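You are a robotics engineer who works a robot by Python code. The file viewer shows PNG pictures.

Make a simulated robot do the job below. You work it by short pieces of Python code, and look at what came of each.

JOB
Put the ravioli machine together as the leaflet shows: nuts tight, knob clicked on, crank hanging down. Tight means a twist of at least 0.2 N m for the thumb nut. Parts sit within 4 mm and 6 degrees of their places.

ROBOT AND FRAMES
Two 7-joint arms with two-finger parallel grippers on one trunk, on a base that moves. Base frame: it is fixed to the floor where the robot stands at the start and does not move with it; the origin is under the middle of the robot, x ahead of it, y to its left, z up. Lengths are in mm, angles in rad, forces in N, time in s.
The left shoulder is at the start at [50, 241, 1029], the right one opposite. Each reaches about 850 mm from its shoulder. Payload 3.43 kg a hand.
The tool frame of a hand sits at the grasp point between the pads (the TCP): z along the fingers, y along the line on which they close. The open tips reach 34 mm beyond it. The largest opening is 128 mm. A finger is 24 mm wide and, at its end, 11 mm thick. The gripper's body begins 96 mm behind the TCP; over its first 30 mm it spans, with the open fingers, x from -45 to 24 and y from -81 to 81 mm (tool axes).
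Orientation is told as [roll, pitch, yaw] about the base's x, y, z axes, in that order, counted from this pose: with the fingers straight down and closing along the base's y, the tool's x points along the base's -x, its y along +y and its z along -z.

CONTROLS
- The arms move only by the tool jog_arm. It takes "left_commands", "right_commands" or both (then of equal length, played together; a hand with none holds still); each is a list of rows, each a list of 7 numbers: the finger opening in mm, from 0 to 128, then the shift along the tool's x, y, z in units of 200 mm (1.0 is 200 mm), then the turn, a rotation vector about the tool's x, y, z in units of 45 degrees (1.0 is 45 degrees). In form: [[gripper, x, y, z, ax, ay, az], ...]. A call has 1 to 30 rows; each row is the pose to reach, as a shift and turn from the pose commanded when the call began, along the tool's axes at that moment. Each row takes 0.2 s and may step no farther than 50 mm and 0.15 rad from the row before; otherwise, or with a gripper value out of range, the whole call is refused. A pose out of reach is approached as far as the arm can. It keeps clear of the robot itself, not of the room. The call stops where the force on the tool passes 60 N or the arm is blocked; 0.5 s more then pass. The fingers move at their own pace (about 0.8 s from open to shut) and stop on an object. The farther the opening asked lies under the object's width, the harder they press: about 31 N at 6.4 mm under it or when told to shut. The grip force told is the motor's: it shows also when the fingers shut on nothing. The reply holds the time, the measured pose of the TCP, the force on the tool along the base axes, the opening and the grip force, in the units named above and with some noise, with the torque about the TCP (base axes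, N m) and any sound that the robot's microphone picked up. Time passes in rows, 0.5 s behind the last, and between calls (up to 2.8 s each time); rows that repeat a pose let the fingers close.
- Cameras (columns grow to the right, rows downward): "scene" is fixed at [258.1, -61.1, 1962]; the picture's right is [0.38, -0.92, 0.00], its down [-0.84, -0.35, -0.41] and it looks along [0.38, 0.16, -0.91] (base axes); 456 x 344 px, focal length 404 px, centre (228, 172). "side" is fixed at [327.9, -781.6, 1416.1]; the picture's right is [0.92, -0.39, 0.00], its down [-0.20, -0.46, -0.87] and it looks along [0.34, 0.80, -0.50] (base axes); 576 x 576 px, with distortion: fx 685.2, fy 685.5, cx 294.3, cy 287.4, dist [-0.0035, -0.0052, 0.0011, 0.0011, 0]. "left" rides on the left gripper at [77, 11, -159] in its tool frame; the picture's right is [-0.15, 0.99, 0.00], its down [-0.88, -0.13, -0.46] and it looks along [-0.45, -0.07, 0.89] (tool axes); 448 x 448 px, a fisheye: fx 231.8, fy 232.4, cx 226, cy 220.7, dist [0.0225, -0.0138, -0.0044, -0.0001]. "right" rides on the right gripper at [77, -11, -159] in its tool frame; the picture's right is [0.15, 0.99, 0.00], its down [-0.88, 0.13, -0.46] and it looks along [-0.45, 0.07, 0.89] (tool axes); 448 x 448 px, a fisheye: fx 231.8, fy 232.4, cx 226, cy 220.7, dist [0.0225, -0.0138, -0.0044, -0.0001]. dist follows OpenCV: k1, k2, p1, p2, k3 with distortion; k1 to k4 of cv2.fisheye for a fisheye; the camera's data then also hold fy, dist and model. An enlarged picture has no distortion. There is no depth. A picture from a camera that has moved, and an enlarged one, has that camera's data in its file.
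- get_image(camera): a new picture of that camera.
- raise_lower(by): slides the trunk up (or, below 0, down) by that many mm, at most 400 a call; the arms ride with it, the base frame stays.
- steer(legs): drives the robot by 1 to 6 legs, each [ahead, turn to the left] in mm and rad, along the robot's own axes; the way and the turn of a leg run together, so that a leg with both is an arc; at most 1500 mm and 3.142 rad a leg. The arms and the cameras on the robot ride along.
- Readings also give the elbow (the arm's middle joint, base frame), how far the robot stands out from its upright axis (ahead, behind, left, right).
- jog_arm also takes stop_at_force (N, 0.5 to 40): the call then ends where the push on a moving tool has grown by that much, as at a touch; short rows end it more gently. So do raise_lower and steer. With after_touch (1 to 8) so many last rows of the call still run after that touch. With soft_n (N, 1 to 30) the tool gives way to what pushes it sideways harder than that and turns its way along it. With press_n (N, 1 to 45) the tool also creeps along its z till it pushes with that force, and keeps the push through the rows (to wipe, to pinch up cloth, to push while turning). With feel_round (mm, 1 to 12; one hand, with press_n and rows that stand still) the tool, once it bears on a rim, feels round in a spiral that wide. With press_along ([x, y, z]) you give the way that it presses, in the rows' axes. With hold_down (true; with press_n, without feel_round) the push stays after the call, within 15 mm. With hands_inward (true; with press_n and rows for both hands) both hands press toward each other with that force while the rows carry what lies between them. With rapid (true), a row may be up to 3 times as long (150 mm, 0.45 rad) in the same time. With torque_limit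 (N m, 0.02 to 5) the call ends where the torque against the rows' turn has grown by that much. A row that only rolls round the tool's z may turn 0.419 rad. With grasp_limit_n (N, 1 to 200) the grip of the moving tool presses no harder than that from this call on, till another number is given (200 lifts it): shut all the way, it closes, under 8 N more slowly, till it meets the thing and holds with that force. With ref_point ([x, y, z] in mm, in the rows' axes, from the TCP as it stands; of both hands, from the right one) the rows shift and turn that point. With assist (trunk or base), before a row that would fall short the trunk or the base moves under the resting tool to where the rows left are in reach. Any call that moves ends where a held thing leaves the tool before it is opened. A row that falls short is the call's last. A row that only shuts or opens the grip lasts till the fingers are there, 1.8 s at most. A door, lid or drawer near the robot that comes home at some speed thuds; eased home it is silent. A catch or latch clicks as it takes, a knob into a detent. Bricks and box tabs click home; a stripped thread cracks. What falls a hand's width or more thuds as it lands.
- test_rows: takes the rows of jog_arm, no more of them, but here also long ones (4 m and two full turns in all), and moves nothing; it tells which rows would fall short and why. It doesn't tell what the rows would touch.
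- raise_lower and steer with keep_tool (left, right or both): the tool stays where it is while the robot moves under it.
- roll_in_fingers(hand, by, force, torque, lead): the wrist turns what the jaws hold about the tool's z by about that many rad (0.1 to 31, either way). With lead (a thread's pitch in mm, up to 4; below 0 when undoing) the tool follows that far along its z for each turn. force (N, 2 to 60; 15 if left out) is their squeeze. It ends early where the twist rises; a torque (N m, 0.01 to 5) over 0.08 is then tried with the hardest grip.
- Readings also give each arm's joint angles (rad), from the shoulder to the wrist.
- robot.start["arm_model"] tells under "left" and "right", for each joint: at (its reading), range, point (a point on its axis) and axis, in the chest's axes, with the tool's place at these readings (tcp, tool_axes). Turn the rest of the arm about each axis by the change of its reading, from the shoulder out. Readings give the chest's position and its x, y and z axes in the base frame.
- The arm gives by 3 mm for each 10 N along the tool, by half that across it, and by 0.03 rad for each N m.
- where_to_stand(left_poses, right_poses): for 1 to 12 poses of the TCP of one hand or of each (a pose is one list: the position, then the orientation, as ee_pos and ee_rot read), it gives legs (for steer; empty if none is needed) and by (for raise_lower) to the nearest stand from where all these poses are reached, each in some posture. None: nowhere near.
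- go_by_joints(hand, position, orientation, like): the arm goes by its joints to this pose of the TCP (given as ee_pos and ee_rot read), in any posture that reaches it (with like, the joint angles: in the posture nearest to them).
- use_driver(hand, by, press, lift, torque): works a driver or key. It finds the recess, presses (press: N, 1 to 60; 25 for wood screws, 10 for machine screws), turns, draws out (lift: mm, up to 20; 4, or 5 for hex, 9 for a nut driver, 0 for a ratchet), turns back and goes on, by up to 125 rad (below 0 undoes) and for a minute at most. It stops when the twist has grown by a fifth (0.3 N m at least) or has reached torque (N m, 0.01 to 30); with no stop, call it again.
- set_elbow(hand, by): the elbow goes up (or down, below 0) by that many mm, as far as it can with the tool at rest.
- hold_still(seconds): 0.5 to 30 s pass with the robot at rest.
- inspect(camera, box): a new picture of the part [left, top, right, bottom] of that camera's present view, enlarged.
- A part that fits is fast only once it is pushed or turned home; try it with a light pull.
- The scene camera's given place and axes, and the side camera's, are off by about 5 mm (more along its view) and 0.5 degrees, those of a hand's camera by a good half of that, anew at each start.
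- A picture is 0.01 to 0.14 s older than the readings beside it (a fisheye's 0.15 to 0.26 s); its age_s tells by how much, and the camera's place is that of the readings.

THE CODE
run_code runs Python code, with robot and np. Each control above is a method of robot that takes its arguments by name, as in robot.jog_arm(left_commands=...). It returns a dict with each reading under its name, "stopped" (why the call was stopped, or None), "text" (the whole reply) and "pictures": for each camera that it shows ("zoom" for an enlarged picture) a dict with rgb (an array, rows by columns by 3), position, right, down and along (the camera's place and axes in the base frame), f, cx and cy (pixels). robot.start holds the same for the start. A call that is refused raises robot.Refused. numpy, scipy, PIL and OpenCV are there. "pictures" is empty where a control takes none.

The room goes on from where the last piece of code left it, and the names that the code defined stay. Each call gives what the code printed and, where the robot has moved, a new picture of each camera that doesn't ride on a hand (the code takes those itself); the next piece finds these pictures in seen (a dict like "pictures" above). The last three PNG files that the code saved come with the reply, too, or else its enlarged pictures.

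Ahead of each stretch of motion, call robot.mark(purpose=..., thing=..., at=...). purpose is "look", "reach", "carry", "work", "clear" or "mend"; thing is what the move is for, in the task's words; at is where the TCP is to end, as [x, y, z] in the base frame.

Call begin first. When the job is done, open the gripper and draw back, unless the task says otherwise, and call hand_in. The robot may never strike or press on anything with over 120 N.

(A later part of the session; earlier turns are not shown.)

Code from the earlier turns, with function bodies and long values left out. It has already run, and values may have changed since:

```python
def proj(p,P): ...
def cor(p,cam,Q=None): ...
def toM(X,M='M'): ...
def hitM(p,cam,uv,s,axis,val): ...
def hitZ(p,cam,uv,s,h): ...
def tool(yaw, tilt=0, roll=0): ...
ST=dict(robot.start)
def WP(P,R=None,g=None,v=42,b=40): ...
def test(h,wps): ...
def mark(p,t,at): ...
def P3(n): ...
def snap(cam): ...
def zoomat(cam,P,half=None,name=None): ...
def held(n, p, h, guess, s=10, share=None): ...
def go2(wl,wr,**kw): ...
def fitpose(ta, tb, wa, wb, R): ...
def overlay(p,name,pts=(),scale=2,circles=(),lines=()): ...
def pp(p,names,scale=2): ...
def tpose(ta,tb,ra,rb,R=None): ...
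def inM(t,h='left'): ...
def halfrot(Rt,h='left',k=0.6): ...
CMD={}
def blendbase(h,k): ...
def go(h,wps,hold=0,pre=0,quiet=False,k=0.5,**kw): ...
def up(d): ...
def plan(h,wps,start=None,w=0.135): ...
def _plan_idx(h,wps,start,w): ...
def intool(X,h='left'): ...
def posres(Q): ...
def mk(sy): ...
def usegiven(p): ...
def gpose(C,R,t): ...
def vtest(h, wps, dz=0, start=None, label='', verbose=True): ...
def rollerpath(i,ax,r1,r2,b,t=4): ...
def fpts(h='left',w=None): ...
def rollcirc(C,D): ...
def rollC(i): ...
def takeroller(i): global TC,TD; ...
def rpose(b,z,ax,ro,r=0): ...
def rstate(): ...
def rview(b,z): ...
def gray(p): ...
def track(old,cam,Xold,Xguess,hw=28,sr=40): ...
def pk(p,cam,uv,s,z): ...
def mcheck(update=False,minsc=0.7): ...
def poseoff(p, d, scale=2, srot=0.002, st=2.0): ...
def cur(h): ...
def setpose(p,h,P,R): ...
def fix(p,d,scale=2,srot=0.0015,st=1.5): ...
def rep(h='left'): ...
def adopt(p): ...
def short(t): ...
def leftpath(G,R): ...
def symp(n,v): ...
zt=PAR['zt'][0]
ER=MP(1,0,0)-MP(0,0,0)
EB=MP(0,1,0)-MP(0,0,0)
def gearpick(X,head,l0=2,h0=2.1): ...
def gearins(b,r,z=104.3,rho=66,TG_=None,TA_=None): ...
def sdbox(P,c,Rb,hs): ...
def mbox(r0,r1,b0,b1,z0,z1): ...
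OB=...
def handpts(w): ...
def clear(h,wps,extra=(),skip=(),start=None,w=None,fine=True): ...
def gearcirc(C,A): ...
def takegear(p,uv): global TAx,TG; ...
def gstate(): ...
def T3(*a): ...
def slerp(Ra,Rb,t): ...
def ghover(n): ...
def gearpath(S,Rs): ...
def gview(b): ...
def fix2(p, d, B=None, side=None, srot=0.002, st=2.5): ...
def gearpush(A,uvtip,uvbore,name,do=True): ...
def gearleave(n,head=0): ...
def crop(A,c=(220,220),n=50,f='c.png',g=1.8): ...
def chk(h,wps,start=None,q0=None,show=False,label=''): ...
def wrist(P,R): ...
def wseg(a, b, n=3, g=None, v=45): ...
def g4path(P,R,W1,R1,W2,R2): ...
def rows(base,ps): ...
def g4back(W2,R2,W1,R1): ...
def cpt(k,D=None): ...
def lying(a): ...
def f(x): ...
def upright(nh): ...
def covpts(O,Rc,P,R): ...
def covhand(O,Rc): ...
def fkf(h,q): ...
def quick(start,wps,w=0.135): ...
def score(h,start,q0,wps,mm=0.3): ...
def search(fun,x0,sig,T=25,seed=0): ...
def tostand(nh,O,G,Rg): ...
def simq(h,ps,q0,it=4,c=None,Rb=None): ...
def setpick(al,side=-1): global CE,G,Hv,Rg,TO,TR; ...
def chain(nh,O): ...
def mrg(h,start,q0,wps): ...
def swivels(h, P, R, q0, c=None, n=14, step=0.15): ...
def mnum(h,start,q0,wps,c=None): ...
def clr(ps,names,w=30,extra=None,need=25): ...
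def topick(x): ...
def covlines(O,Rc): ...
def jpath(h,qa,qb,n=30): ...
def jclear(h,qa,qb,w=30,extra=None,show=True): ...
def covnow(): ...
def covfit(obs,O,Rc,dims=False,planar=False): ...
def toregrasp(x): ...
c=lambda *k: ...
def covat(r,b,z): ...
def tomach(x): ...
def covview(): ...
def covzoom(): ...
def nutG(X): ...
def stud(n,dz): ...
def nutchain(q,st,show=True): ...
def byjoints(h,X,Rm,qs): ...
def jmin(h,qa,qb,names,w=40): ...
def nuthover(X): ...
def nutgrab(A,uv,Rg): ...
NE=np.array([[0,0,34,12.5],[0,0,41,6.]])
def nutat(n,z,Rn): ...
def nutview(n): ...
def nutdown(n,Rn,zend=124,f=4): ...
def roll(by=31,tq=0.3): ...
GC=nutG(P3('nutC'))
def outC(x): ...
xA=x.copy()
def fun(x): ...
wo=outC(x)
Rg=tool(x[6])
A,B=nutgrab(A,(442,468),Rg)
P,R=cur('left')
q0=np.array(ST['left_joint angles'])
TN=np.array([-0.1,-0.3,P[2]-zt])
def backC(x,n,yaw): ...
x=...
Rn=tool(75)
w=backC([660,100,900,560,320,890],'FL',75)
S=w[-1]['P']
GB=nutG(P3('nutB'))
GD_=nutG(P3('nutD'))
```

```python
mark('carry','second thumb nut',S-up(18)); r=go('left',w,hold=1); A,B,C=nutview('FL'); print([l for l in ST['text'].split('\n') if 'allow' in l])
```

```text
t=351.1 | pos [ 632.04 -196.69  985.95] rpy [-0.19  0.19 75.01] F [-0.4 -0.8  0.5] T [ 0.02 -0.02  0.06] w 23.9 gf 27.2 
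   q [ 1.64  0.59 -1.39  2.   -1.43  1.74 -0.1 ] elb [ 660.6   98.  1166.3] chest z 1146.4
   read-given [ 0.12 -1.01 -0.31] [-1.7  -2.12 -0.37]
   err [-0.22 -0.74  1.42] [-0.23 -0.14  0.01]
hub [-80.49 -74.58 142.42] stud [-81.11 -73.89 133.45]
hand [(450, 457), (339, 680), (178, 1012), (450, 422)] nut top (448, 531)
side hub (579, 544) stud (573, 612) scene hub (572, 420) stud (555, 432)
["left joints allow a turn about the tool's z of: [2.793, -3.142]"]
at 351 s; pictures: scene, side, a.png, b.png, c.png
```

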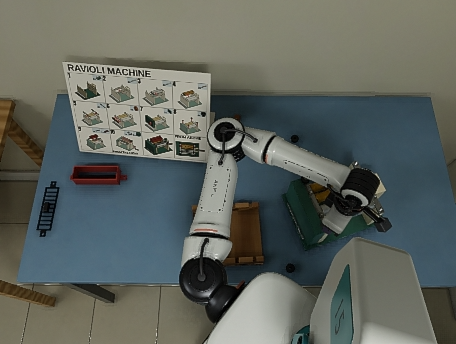

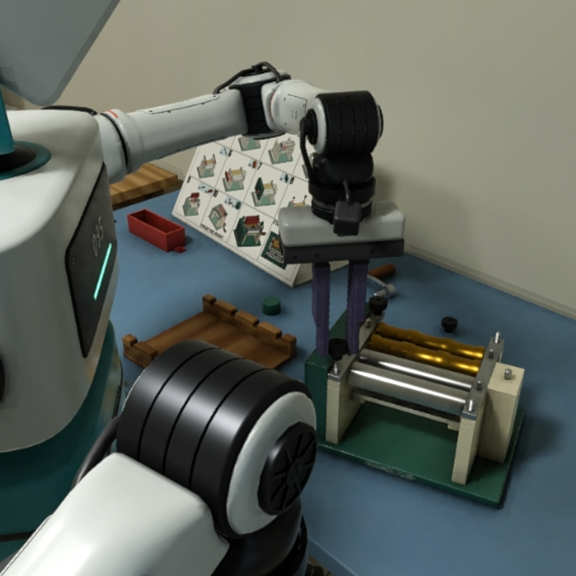

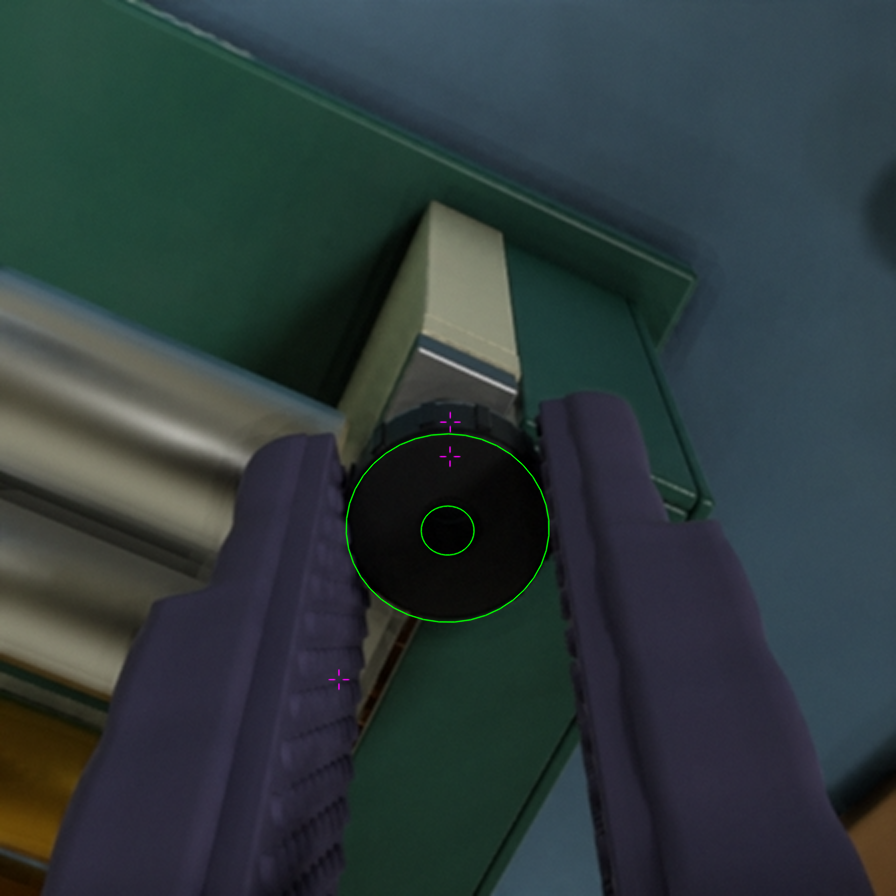

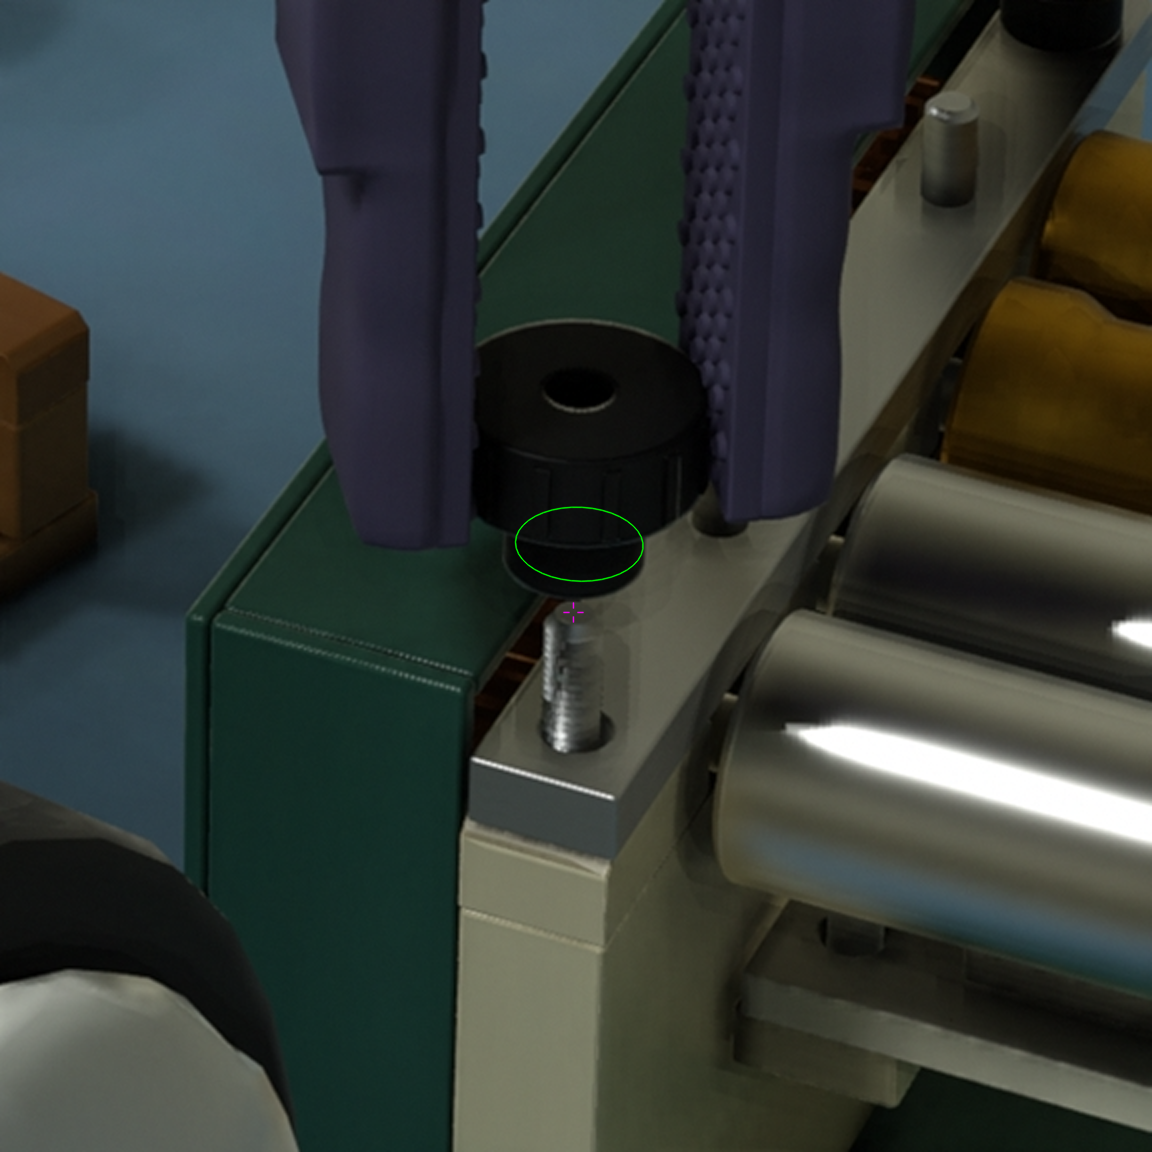

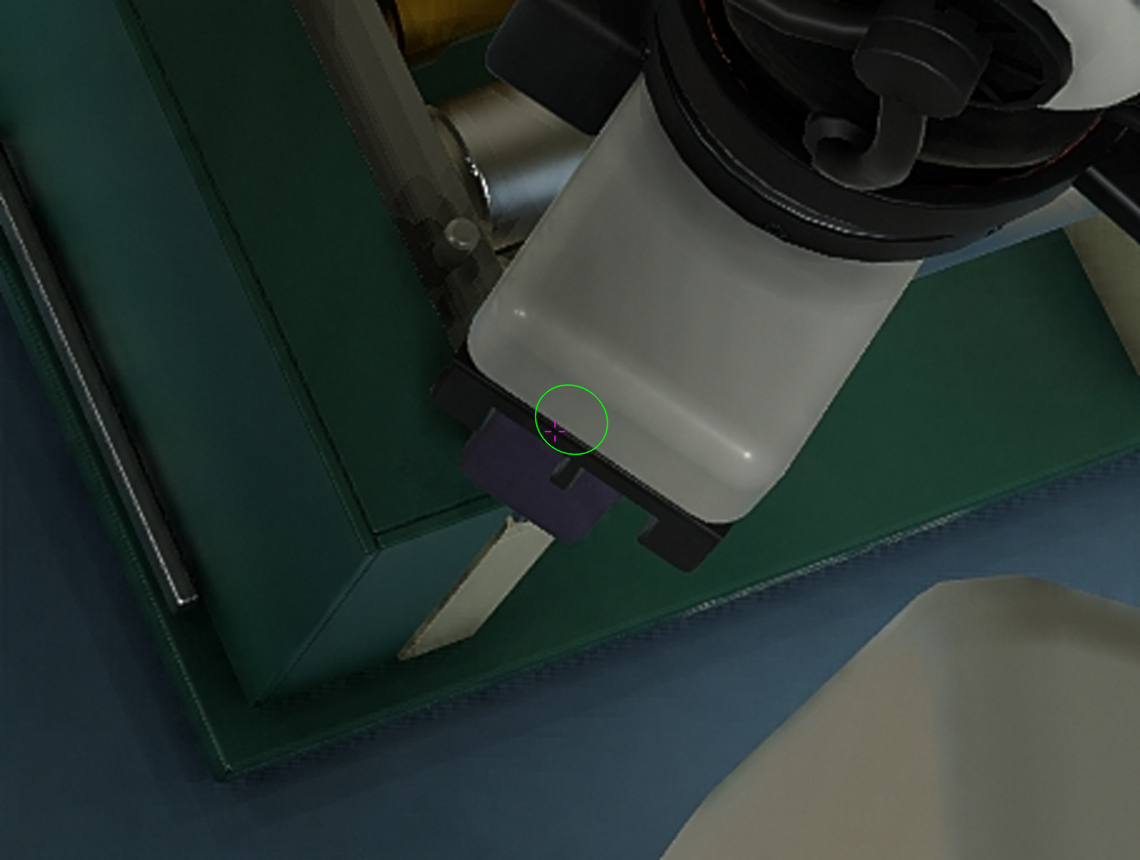

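```python
c1=hitZ(B,'side',(616,797),2,118.5); c2=hitZ(B,'side',(473,759),2,118.5); print(toM(c1),toM(c2))
fix2(A,[(c1,(418,348)),(c2,(517,393))],B,[(TN,(574,559)),(TN-[0,0,19.85],(579,388))],st=1.5)
P,R=cur('left'); print('hub',toM(P+R@TN),'stud',toM(P3('studFL')),'stud seen',hitM(B,'side',(572,613),2,2,133.45))
```

```text
[-72.94 -81.58 118.5 ] [-88.21 -81.89 118.5 ]
pose fixed by (M) [-0.74  0.69 -2.15] rot [-0.23 -0.18  0.34] res [-0.03  1.68 -0.75 -1.35  0.37 -2.1   0.41  1.69]
hub [-81.21 -73.89 140.27] stud [-81.11 -73.89 133.45] stud seen [-81.2  -74.04 133.45]
at 351 s; pictures: none, as the robot has not moved
```

```python
def nutdown(n,Rn,zend=119.5,f=3.5):
    mark('work','thumb nut (set it on the stud)',nutat(n,123,Rn))
    r=go('left',[WP(nutat(n,137,Rn),Rn,v=4,b=0),WP(nutat(n,127,Rn),Rn,v=4.5,b=0),WP(nutat(n,zend,Rn),Rn,v=2.5)],k=1,stop_at_force=f); CMD.clear()
    z=toM(cur('left')[0]+cur('left')[1]@TN); print('hub',z); return r,z
def screw(n):
    mark('work','thumb nut (screw it tight)',nutat(n,118.7,cur('left')[1]))
    for i in range(2):
        r=roll()
        if r['stopped']: break
    return r
r,z=nutdown('FL',Rn)
if r['stopped'] and 120.5<z[2]<126:
    r=screw('FL')
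B=zoomat('side',P3('studFL'),half=48,name='b.png'); mcheck()
```

```text
t=352.5 | pos [ 631.07 -197.67  977.49] rpy [ 0.1  -0.15 74.95] F [-0.3  1.4  0.3] T [0.02 0.02 0.01] w 23.9 gf 26.7 
   q [ 1.62  0.59 -1.41  2.   -1.45  1.73 -0.1 ] elb [ 660.    97.2 1163.4] chest z 1146.3
   > stopped in row 4 (left hand): the force on the tool changed by as much as was asked; the commanded pose now lies on the row's line, as far along as the tool got
   read-given [ 0.27 -0.66  0.81] [-1.51 -2.43  1.27]
   err [-1.19 -1.72 14.46] [ 0.17  0.06 -0.05]
hub [-80.74 -75.87 133.96]
[123. -28. 119.] sc=0.98 d=[-0.17 -0.02] | [ 89. -82. 100.] sc=0.96 d=[-0.2   0.06] | [-89. -82. 100.] sc=0.77 d=[-0.13  0.05] | [-81. -74. 134.] sc=0.46 d=[-0.58 -5.22] | [ 81.  74. 134.] sc=0.71 d=[-0.26  0.05] | [-81.  74. 134.] sc=0.38 d=[ -2.46 -15.06] | [123.  28. 119.] sc=0.99 d=[-0.17  0.09] | 
 frame shift [-0.1   0.17  0.01] n 5
at 353 s; pictures: scene, side, b.png
```

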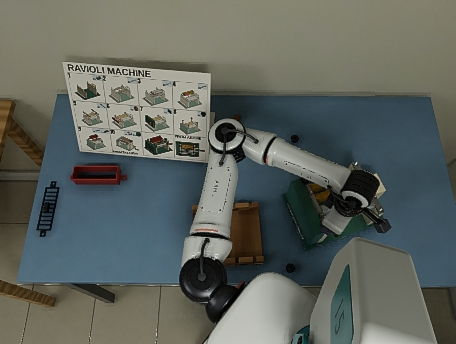

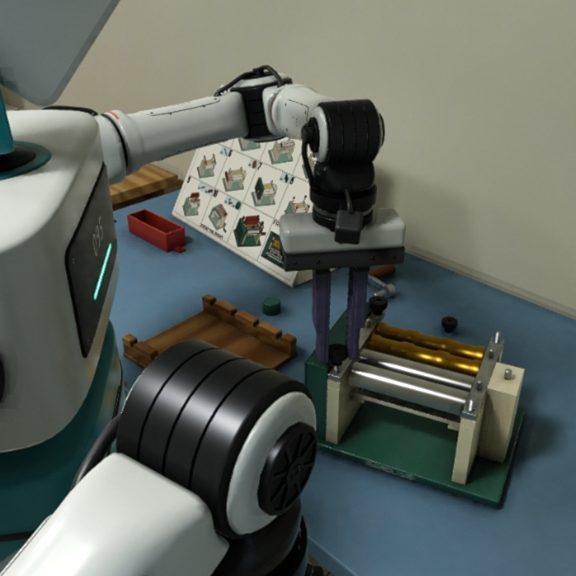

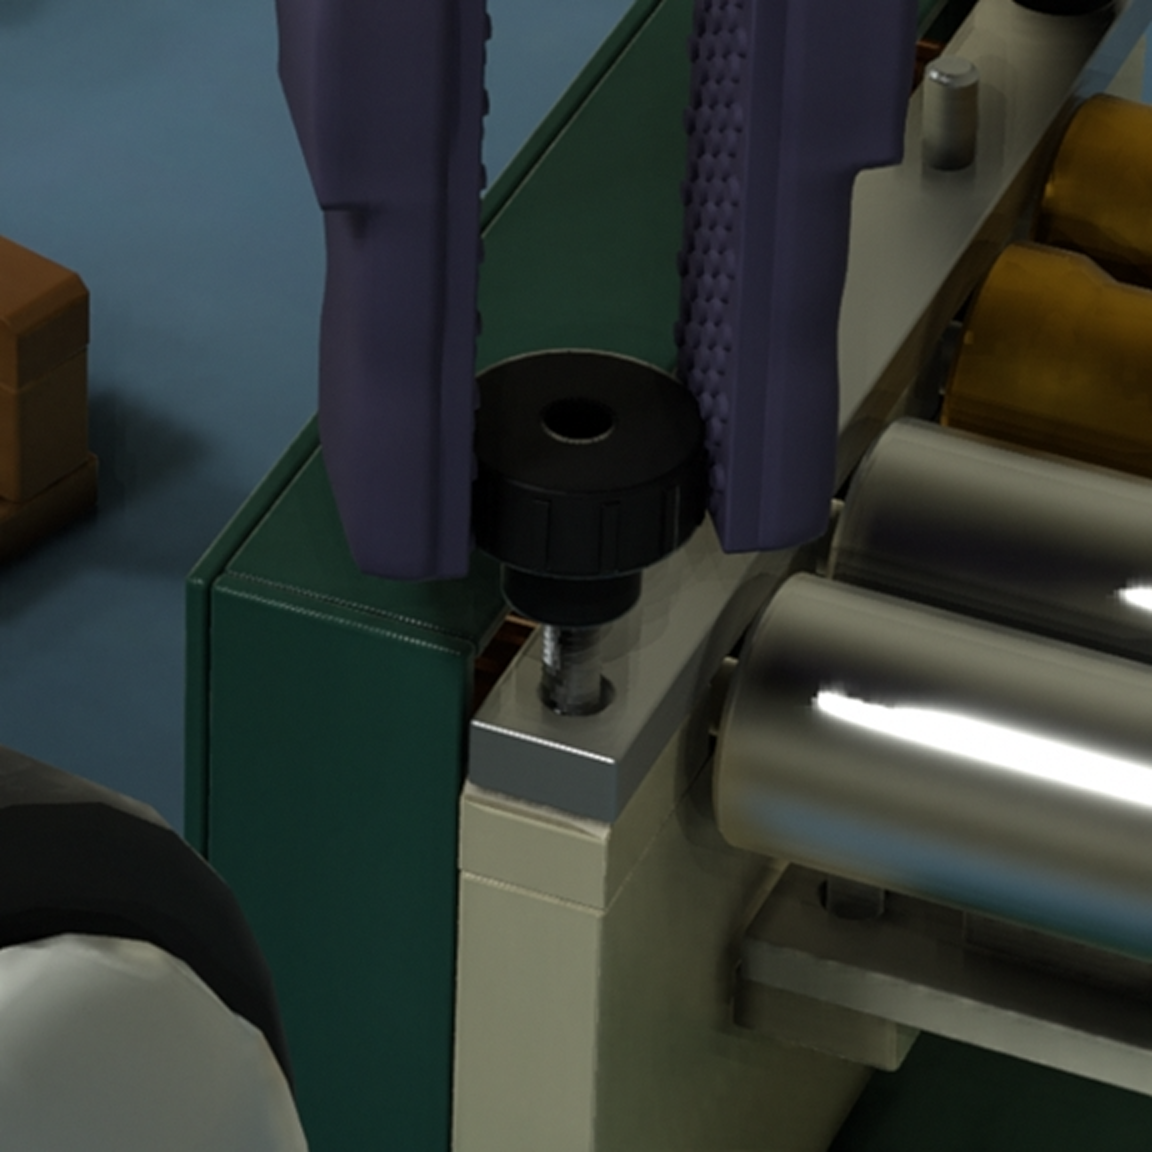

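```python
A,B,C=nutview('FL'); print(proj(cor(A,'left'),c1)*2,proj(cor(A,'left'),c2)*2,proj(cor(B,'side'),cur('left')[0]+cur('left')[1]@(TN-[0,0,19.85]))*2)
```

```text
hub [-80.74 -75.87 133.96] stud [-81.11 -73.89 133.45]
hand [(444, 470), (330, 699), (165, 1038), (444, 433)] nut top (448, 516)
side hub (570, 583) stud (573, 576) scene hub (577, 440) stud (570, 432)
[413.31 360.47] [514.19 402.79] [575.81 418.98]
at 353 s; pictures: a.png, b.png, c.png
```

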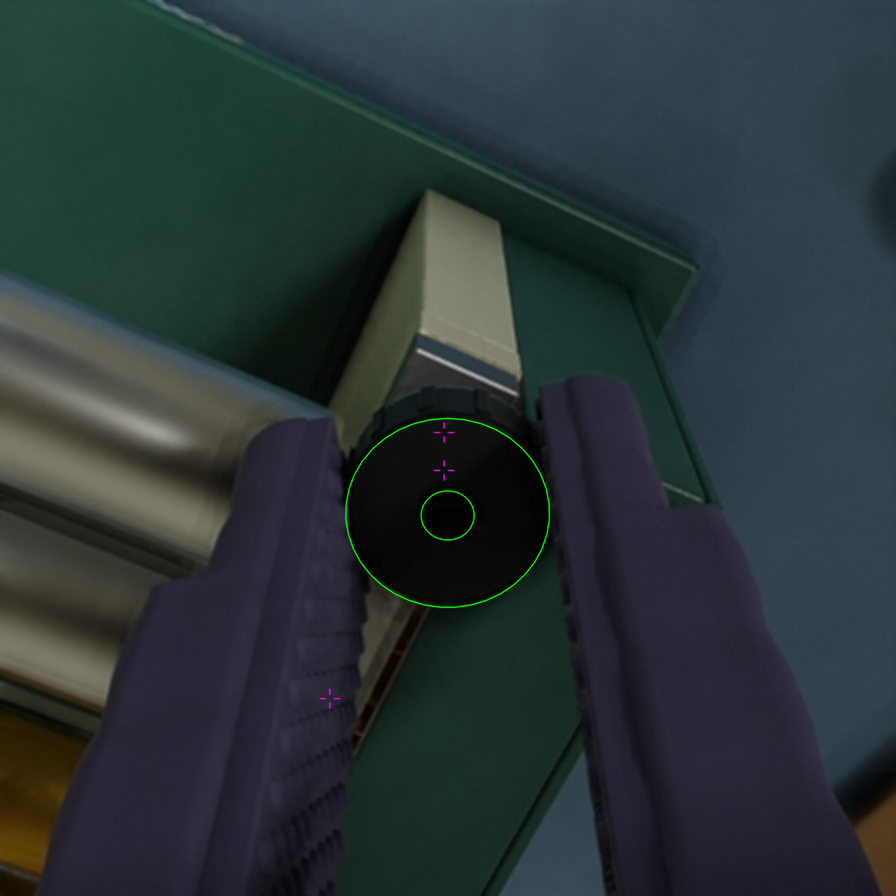

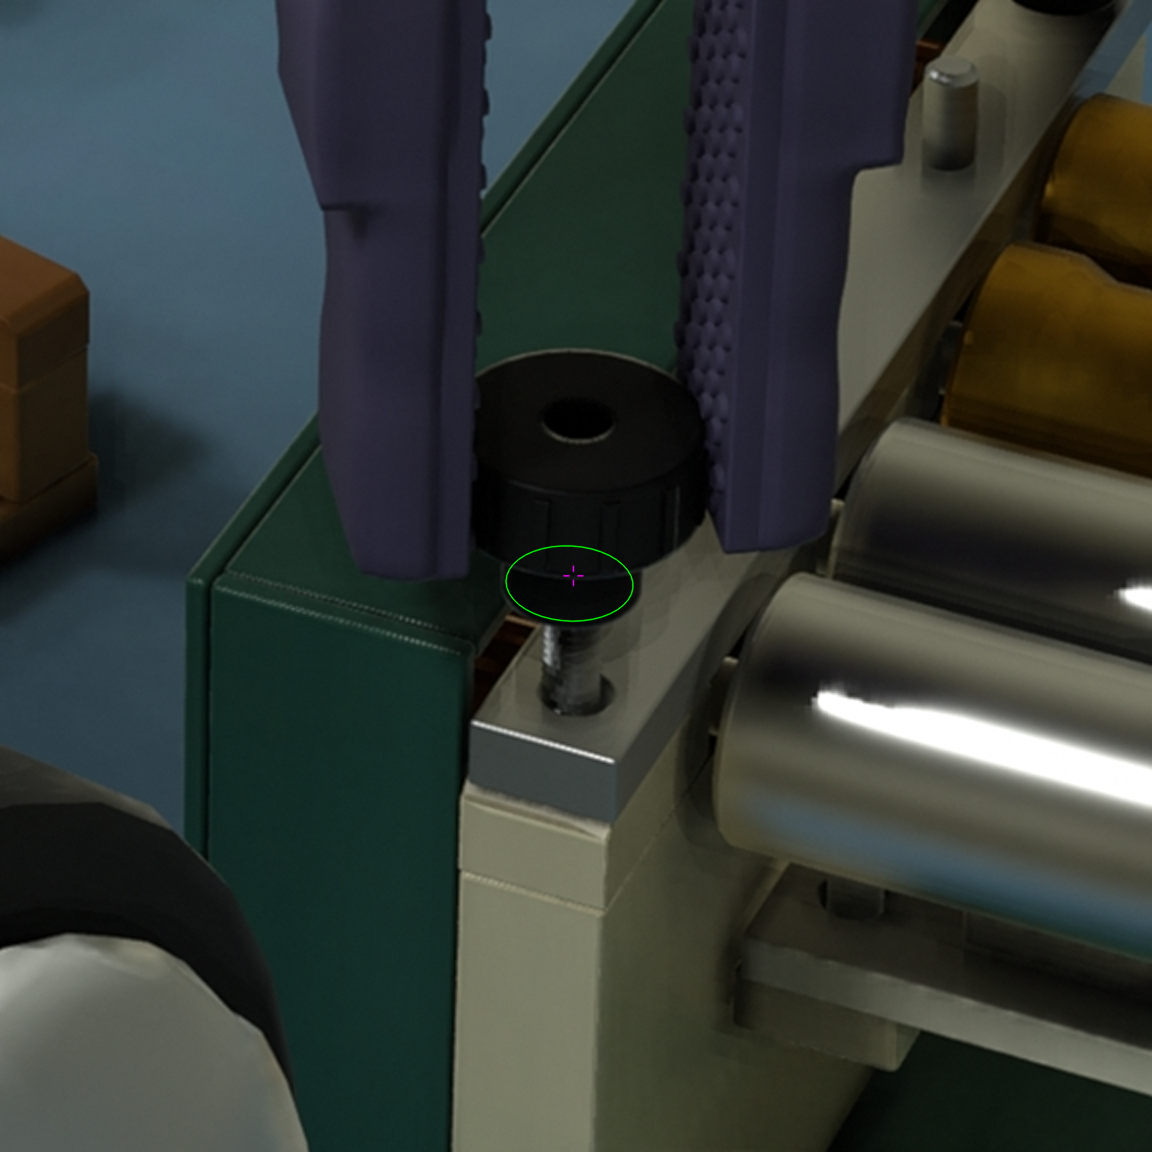

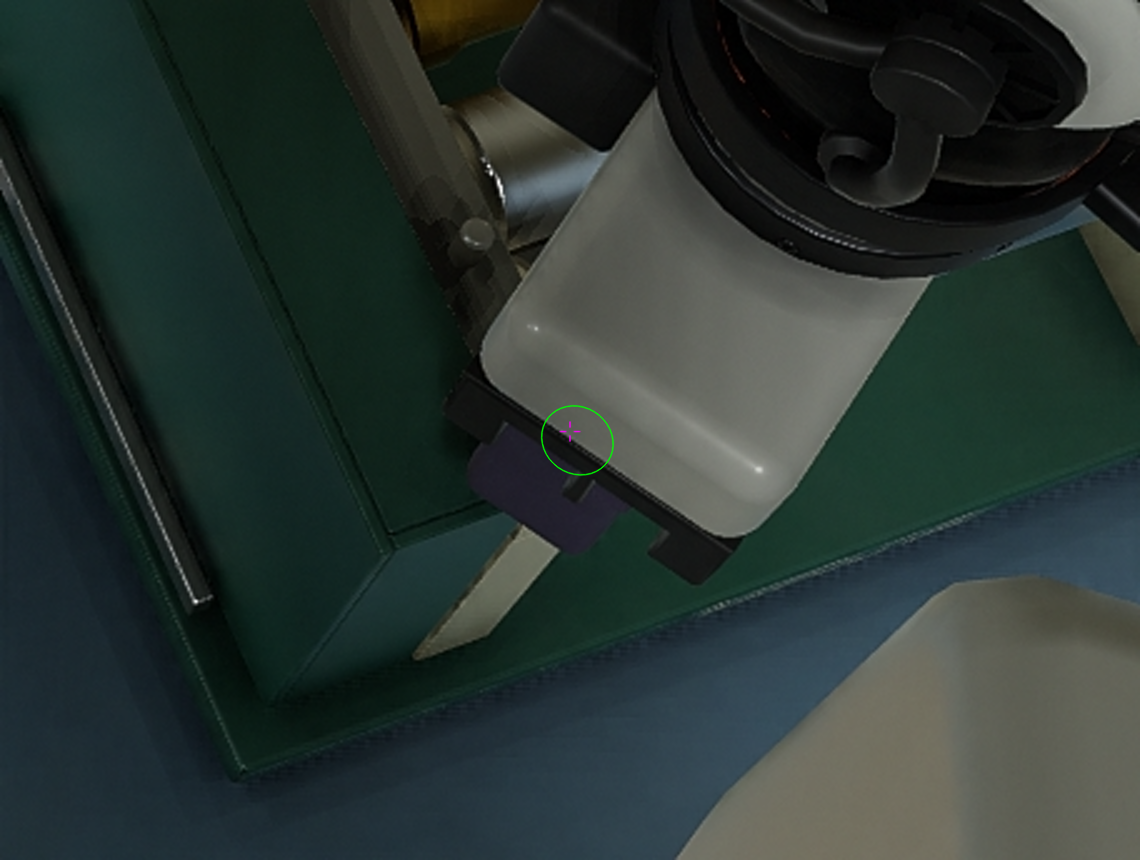

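```python
fix2(A,[(c1,(417,349)),(c2,(517,394))],B,[(TN,(571,586)),(TN-[0,0,19.85],(577,418))],st=1.5)
P,R=cur('left'); h=toM(P+R@TN); print(h)
r=go('left',[WP(nutat('FL',h[2]+0.3,Rn),Rn,v=1.2,b=0),WP(nutat('FL',126,Rn),Rn,v=3.5,b=0),WP(nutat('FL',119.5,Rn),Rn,v=2.5)],k=1,stop_at_force=4); CMD.clear()
z=toM(cur('left')[0]+cur('left')[1]@TN); print('hub',z)
if r['stopped'] and 120.5<z[2]<126:
    r=screw('FL')
B=zoomat('side',P3('studFL'),half=48,name='b.png'); mcheck()
```

```text
pose fixed by (M) [-0.49  1.8  -1.39] rot [ 0.03 -0.6   0.32] res [-1.49  1.3   0.29 -0.82  0.49 -1.79  0.64  1.38]
[-81.21 -74.04 132.57]
t=354.0 | pos [ 631.06 -197.67  977.5 ] rpy [ 0.1  -0.15 74.96] F [-0.1 -0.1  1.5] T [ 0.01  0.   -0.02] w 23.9 gf 26.0 
   q [ 1.62  0.59 -1.4   2.   -1.45  1.74 -0.1 ] elb [ 660.    97.2 1163.4] chest z 1146.3
   > stopped in row 3 (left hand): the force on the tool changed by as much as was asked; the commanded pose now lies on the row's line, as far along as the tool got
   read-given [ 0.28 -0.67  0.81] [-1.54 -2.39  1.06]
   err [-1.2  -1.72 14.46] [ 0.17  0.06 -0.04]
hub [-80.74 -75.87 133.96]
[123. -28. 119.] sc=0.98 d=[-0.17 -0.02] | [ 89. -82. 100.] sc=0.96 d=[-0.2   0.07] | [-89. -82. 100.] sc=0.77 d=[-0.13  0.04] | [-81. -74. 134.] sc=0.47 d=[-0.6  -5.19] | [ 81.  74. 134.] sc=0.71 d=[-0.25  0.07] | [-81.  74. 134.] sc=0.38 d=[ -2.5 -15. ] | [123.  28. 119.] sc=0.99 d=[-0.17  0.09] | 
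 frame shift [-0.1   0.17  0.01] n 5
at 354 s; pictures: scene, side, b.png
```

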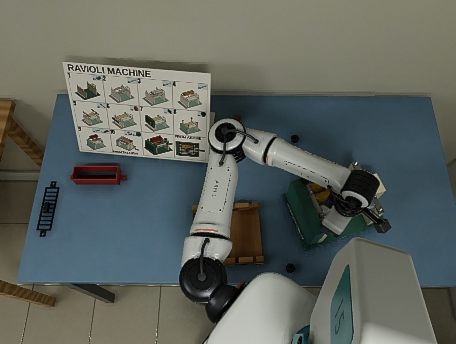

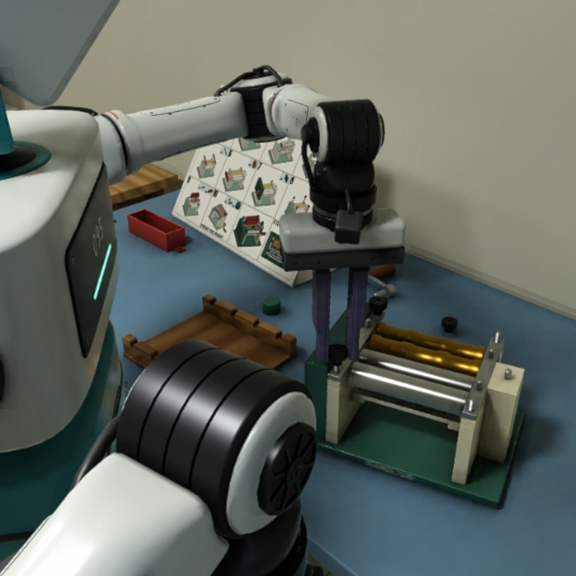

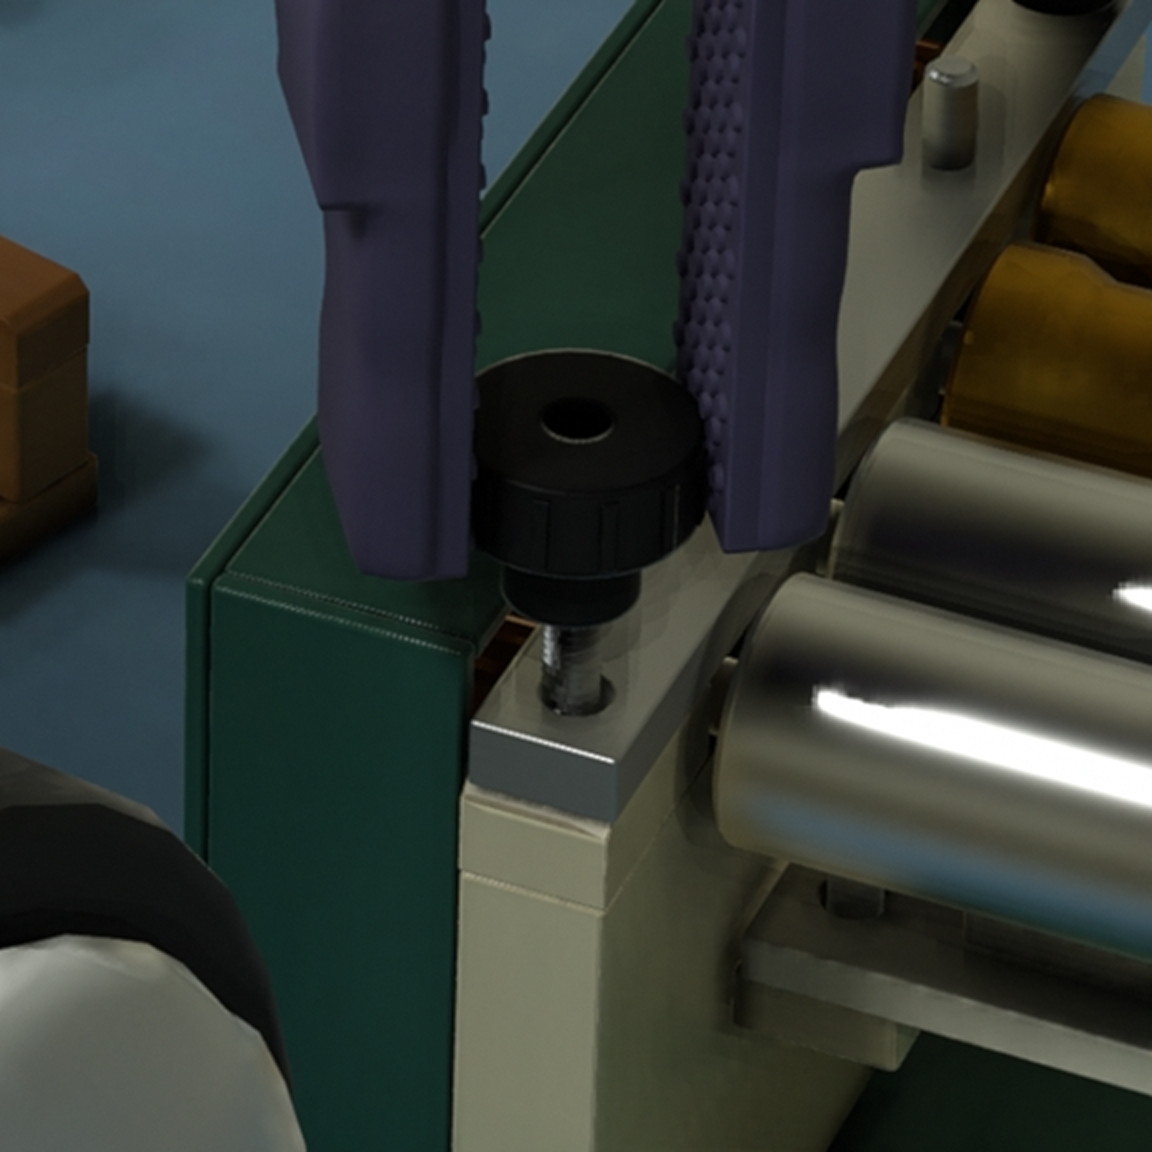

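```python
hs=hitM(B,'side',(570.5,586),2,2,133.45); print('hub if on the stud top',hs)
P,R=cur('left'); d=ER*(-81.15-hs[0])+EB*(-73.95-hs[1]); print(d)
r=go('left',[WP(P+d+up(.6),R,v=1.5,b=0),WP(P+d-up(7),R,v=3.5,b=0),WP(P+d-up(14),R,v=2.5)],k=1,stop_at_force=4); CMD.clear()
dz=P[2]-cur('left')[0][2]; print('went down',dz)
if r['stopped'] and 8<dz<13:
    r=screw('FL')
B=zoomat('side',P3('studFL'),half=48,name='b.png'); mcheck()
```

```text
hub if on the stud top [-80.73 -75.6  133.45]
[0.96 1.41 0.  ]
t=356.1 | pos [ 632.63 -196.09  968.05] rpy [ 0.07 -0.2  74.93] F [-0.1  0.3  0.3] T [-0.02 -0.01  0.  ] w 23.9 gf 26.3 
   q [ 1.6   0.6  -1.42  2.01 -1.47  1.72 -0.11] elb [ 658.5  100.  1158. ] chest z 1146.3
   > stopped in row 8 (left hand): the force on the tool changed by as much as was asked; the commanded pose now lies on the row's line, as far along as the tool got
   read-given [-0.06 -0.82  1.89] [-2.65 -1.28  1.85]
   err [0.61 0.17 4.56] [ 0.04 -0.04 -0.03]
went down 9.442726024144122
t=414.8 | pos [ 632.48 -195.83  965.17] rpy [ -0.01   0.09 -65.35] F [ 0.7  0.1 -0.7] T [-0.03  0.02 -0.02] w 37.9 gf 0.2 
   q [ 1.42  0.56 -1.22  2.01 -1.57  1.87 -2.55] elb [ 662.6   87.8 1111. ] chest z 1146.3
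   > fingers rolled: 18.151
   > strokes: 7
   read-given [-1.35 -0.13  0.26] [ 1.55  2.07 -0.73]
  took 59 s | fingers rolled: 18.151
strokes: 7 | stopped: None
  extra: ['fingers rolled: 18.151', 'strokes: 7']
  hub [-81.31 -74.2  121.64]
t=458.3 | pos [ 631.96 -195.89  963.04] rpy [  0.31   0.28 -31.62] F [ 0.3 -0.3  0. ] T [0. 0. 0.] w 37.8 gf 0.0 
   q [ 1.41  0.55 -1.21  2.01 -1.58  1.88 -1.96] elb [ 661.9   87.7 1108.5] chest z 1146.3
   > fingers rolled: 8.727
   > strokes: 5
   > stopped: the twist at the wrist rose to the torque asked for
   read-given [ 1.07 -1.01 -1.28] [ 0.76 -0.24 -0.08]
  took 44 s | fingers rolled: 8.727
strokes: 5
stopped: the twist at the wrist rose to the torque asked for | stopped: the twist at the wrist rose to the torque asked for
  extra: ['fingers rolled: 8.727', 'strokes: 5', 'stopped: the twist at the wrist rose to the torque asked for']
  hub [-81.64 -74.41 119.5 ]
[123. -28. 119.] sc=0.98 d=[-0.18 -0.02] | [ 89. -82. 100.] sc=0.96 d=[-0.22  0.07] | [-89. -82. 100.] sc=0.76 d=[-0.15  0.07] | [-81. -74. 134.] sc=0.28 d=[11.14 -8.85] | [ 81.  74. 134.] sc=0.71 d=[-0.23  0.01] | [-81.  74. 134.] sc=0.40 d=[ -2.5  -14.84] | [123.  28. 119.] sc=0.98 d=[-0.16  0.09] | 
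 frame shift [-0.09  0.17 -0.  ] n 5
at 458 s; pictures: scene, side, b.png
```

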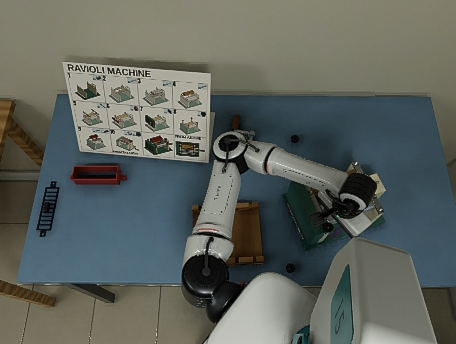

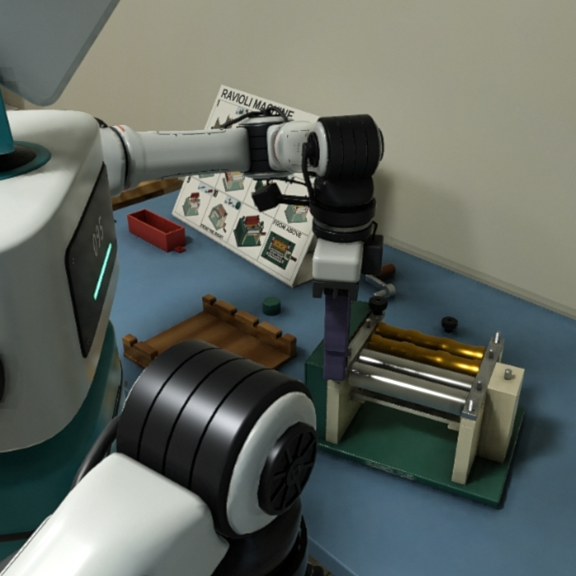

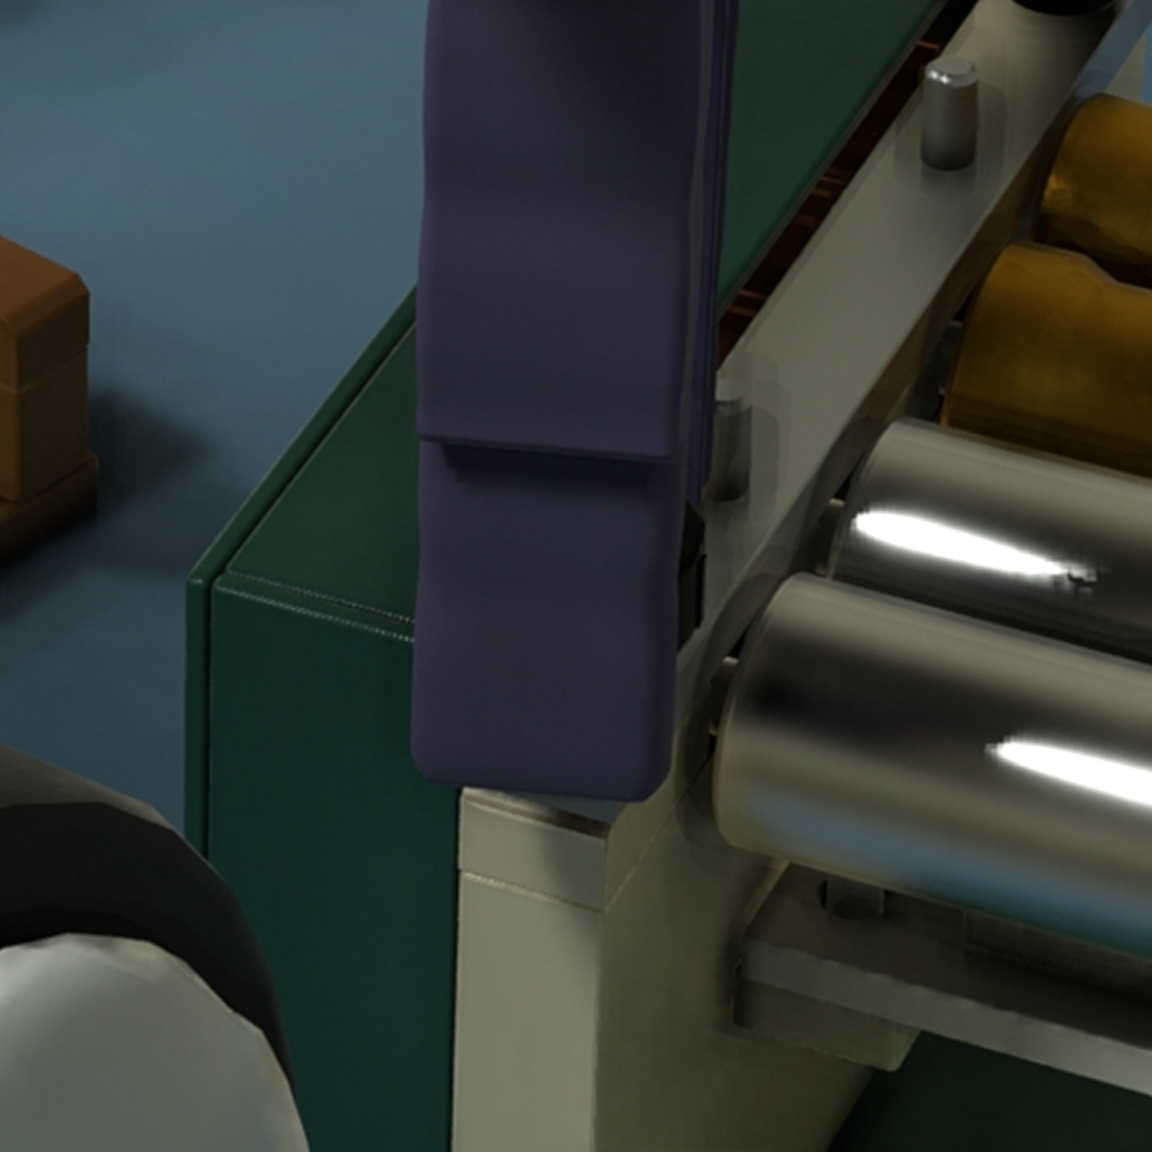

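```python
OB['nutFL']=mbox(-94,-68,-87,-61,119,139)
P,R=cur('left'); GB=nutG(P3('nutB')); Rg=tool(140)
wp=[WP(P+up(22),R,g=42,v=20,b=12),WP([560,-160,P[2]+22],tool(50),v=42,b=50),WP(GB+up(75),tool(125),v=42,b=30),WP(GB+up(40),Rg,v=35,b=8),WP(GB+up(20),Rg,v=20)]
clear('left',wp+[WP(GB,Rg)]); chk('left',wp+[WP(GB,Rg)]); t=test('left',wp+[WP(GB,Rg)])
```

```text
clearance {'frame': (19.7, 0.0, (-6, 26, 28)), 'table': (12.6, 0.98, (-6, 27, 28)), 'cover': (12.3, 0.0, (6, 26, 28)), 'barL': (4.7, 0.0, (-6, 26, 28)), 'nutFL': (5.2, 0.0, (6, 26, 28))}
 25 rows; joint margins [1.51 0.94 1.05 0.05 0.98 0.09 1.06] err 0.0 max dq 0.16 q_end [ 1.21  0.68 -1.51  2.44 -1.89  1.67  1.34] elb [ 639.  130. 1057.] links {}
25 rows: every row is in reach
at 458 s; pictures: scene, side
```

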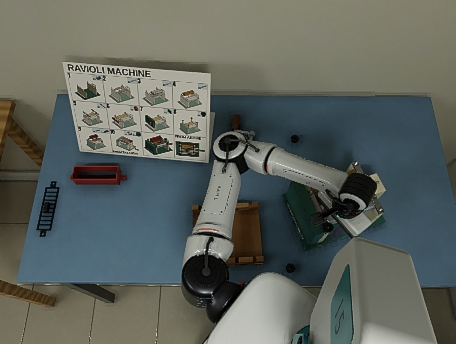

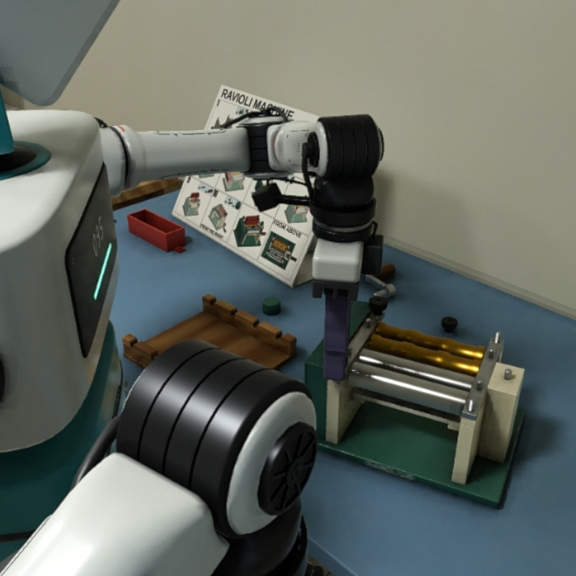

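```python
mark('reach','third thumb nut',GB); r=go('left',wp,hold=1); A=nuthover(P3('nutB'))
B=zoomat('side',P3('studFL'),half=48,name='b.png')
```

```text
t=463.7 | pos [ 521.04 -144.67  865.58] rpy [ -0.02  -0.27 139.76] F [0.2 0.5 0.4] T [ 0.01  0.   -0.02] w 41.6 gf 0.1 
   q [ 1.48  0.68 -1.68  2.45 -1.74  1.52  1.38] elb [ 654.4  127.7 1120. ] chest z 1144.9
   read-given [ 0.13 -1.06  0.64] [-0.16  0.62  2.69]
   err [0.19 0.26 0.53] [ 0.19  0.2  -0.24]
pred [443.62 461.28]
at 464 s; pictures: scene, side, a.png, b.png
```

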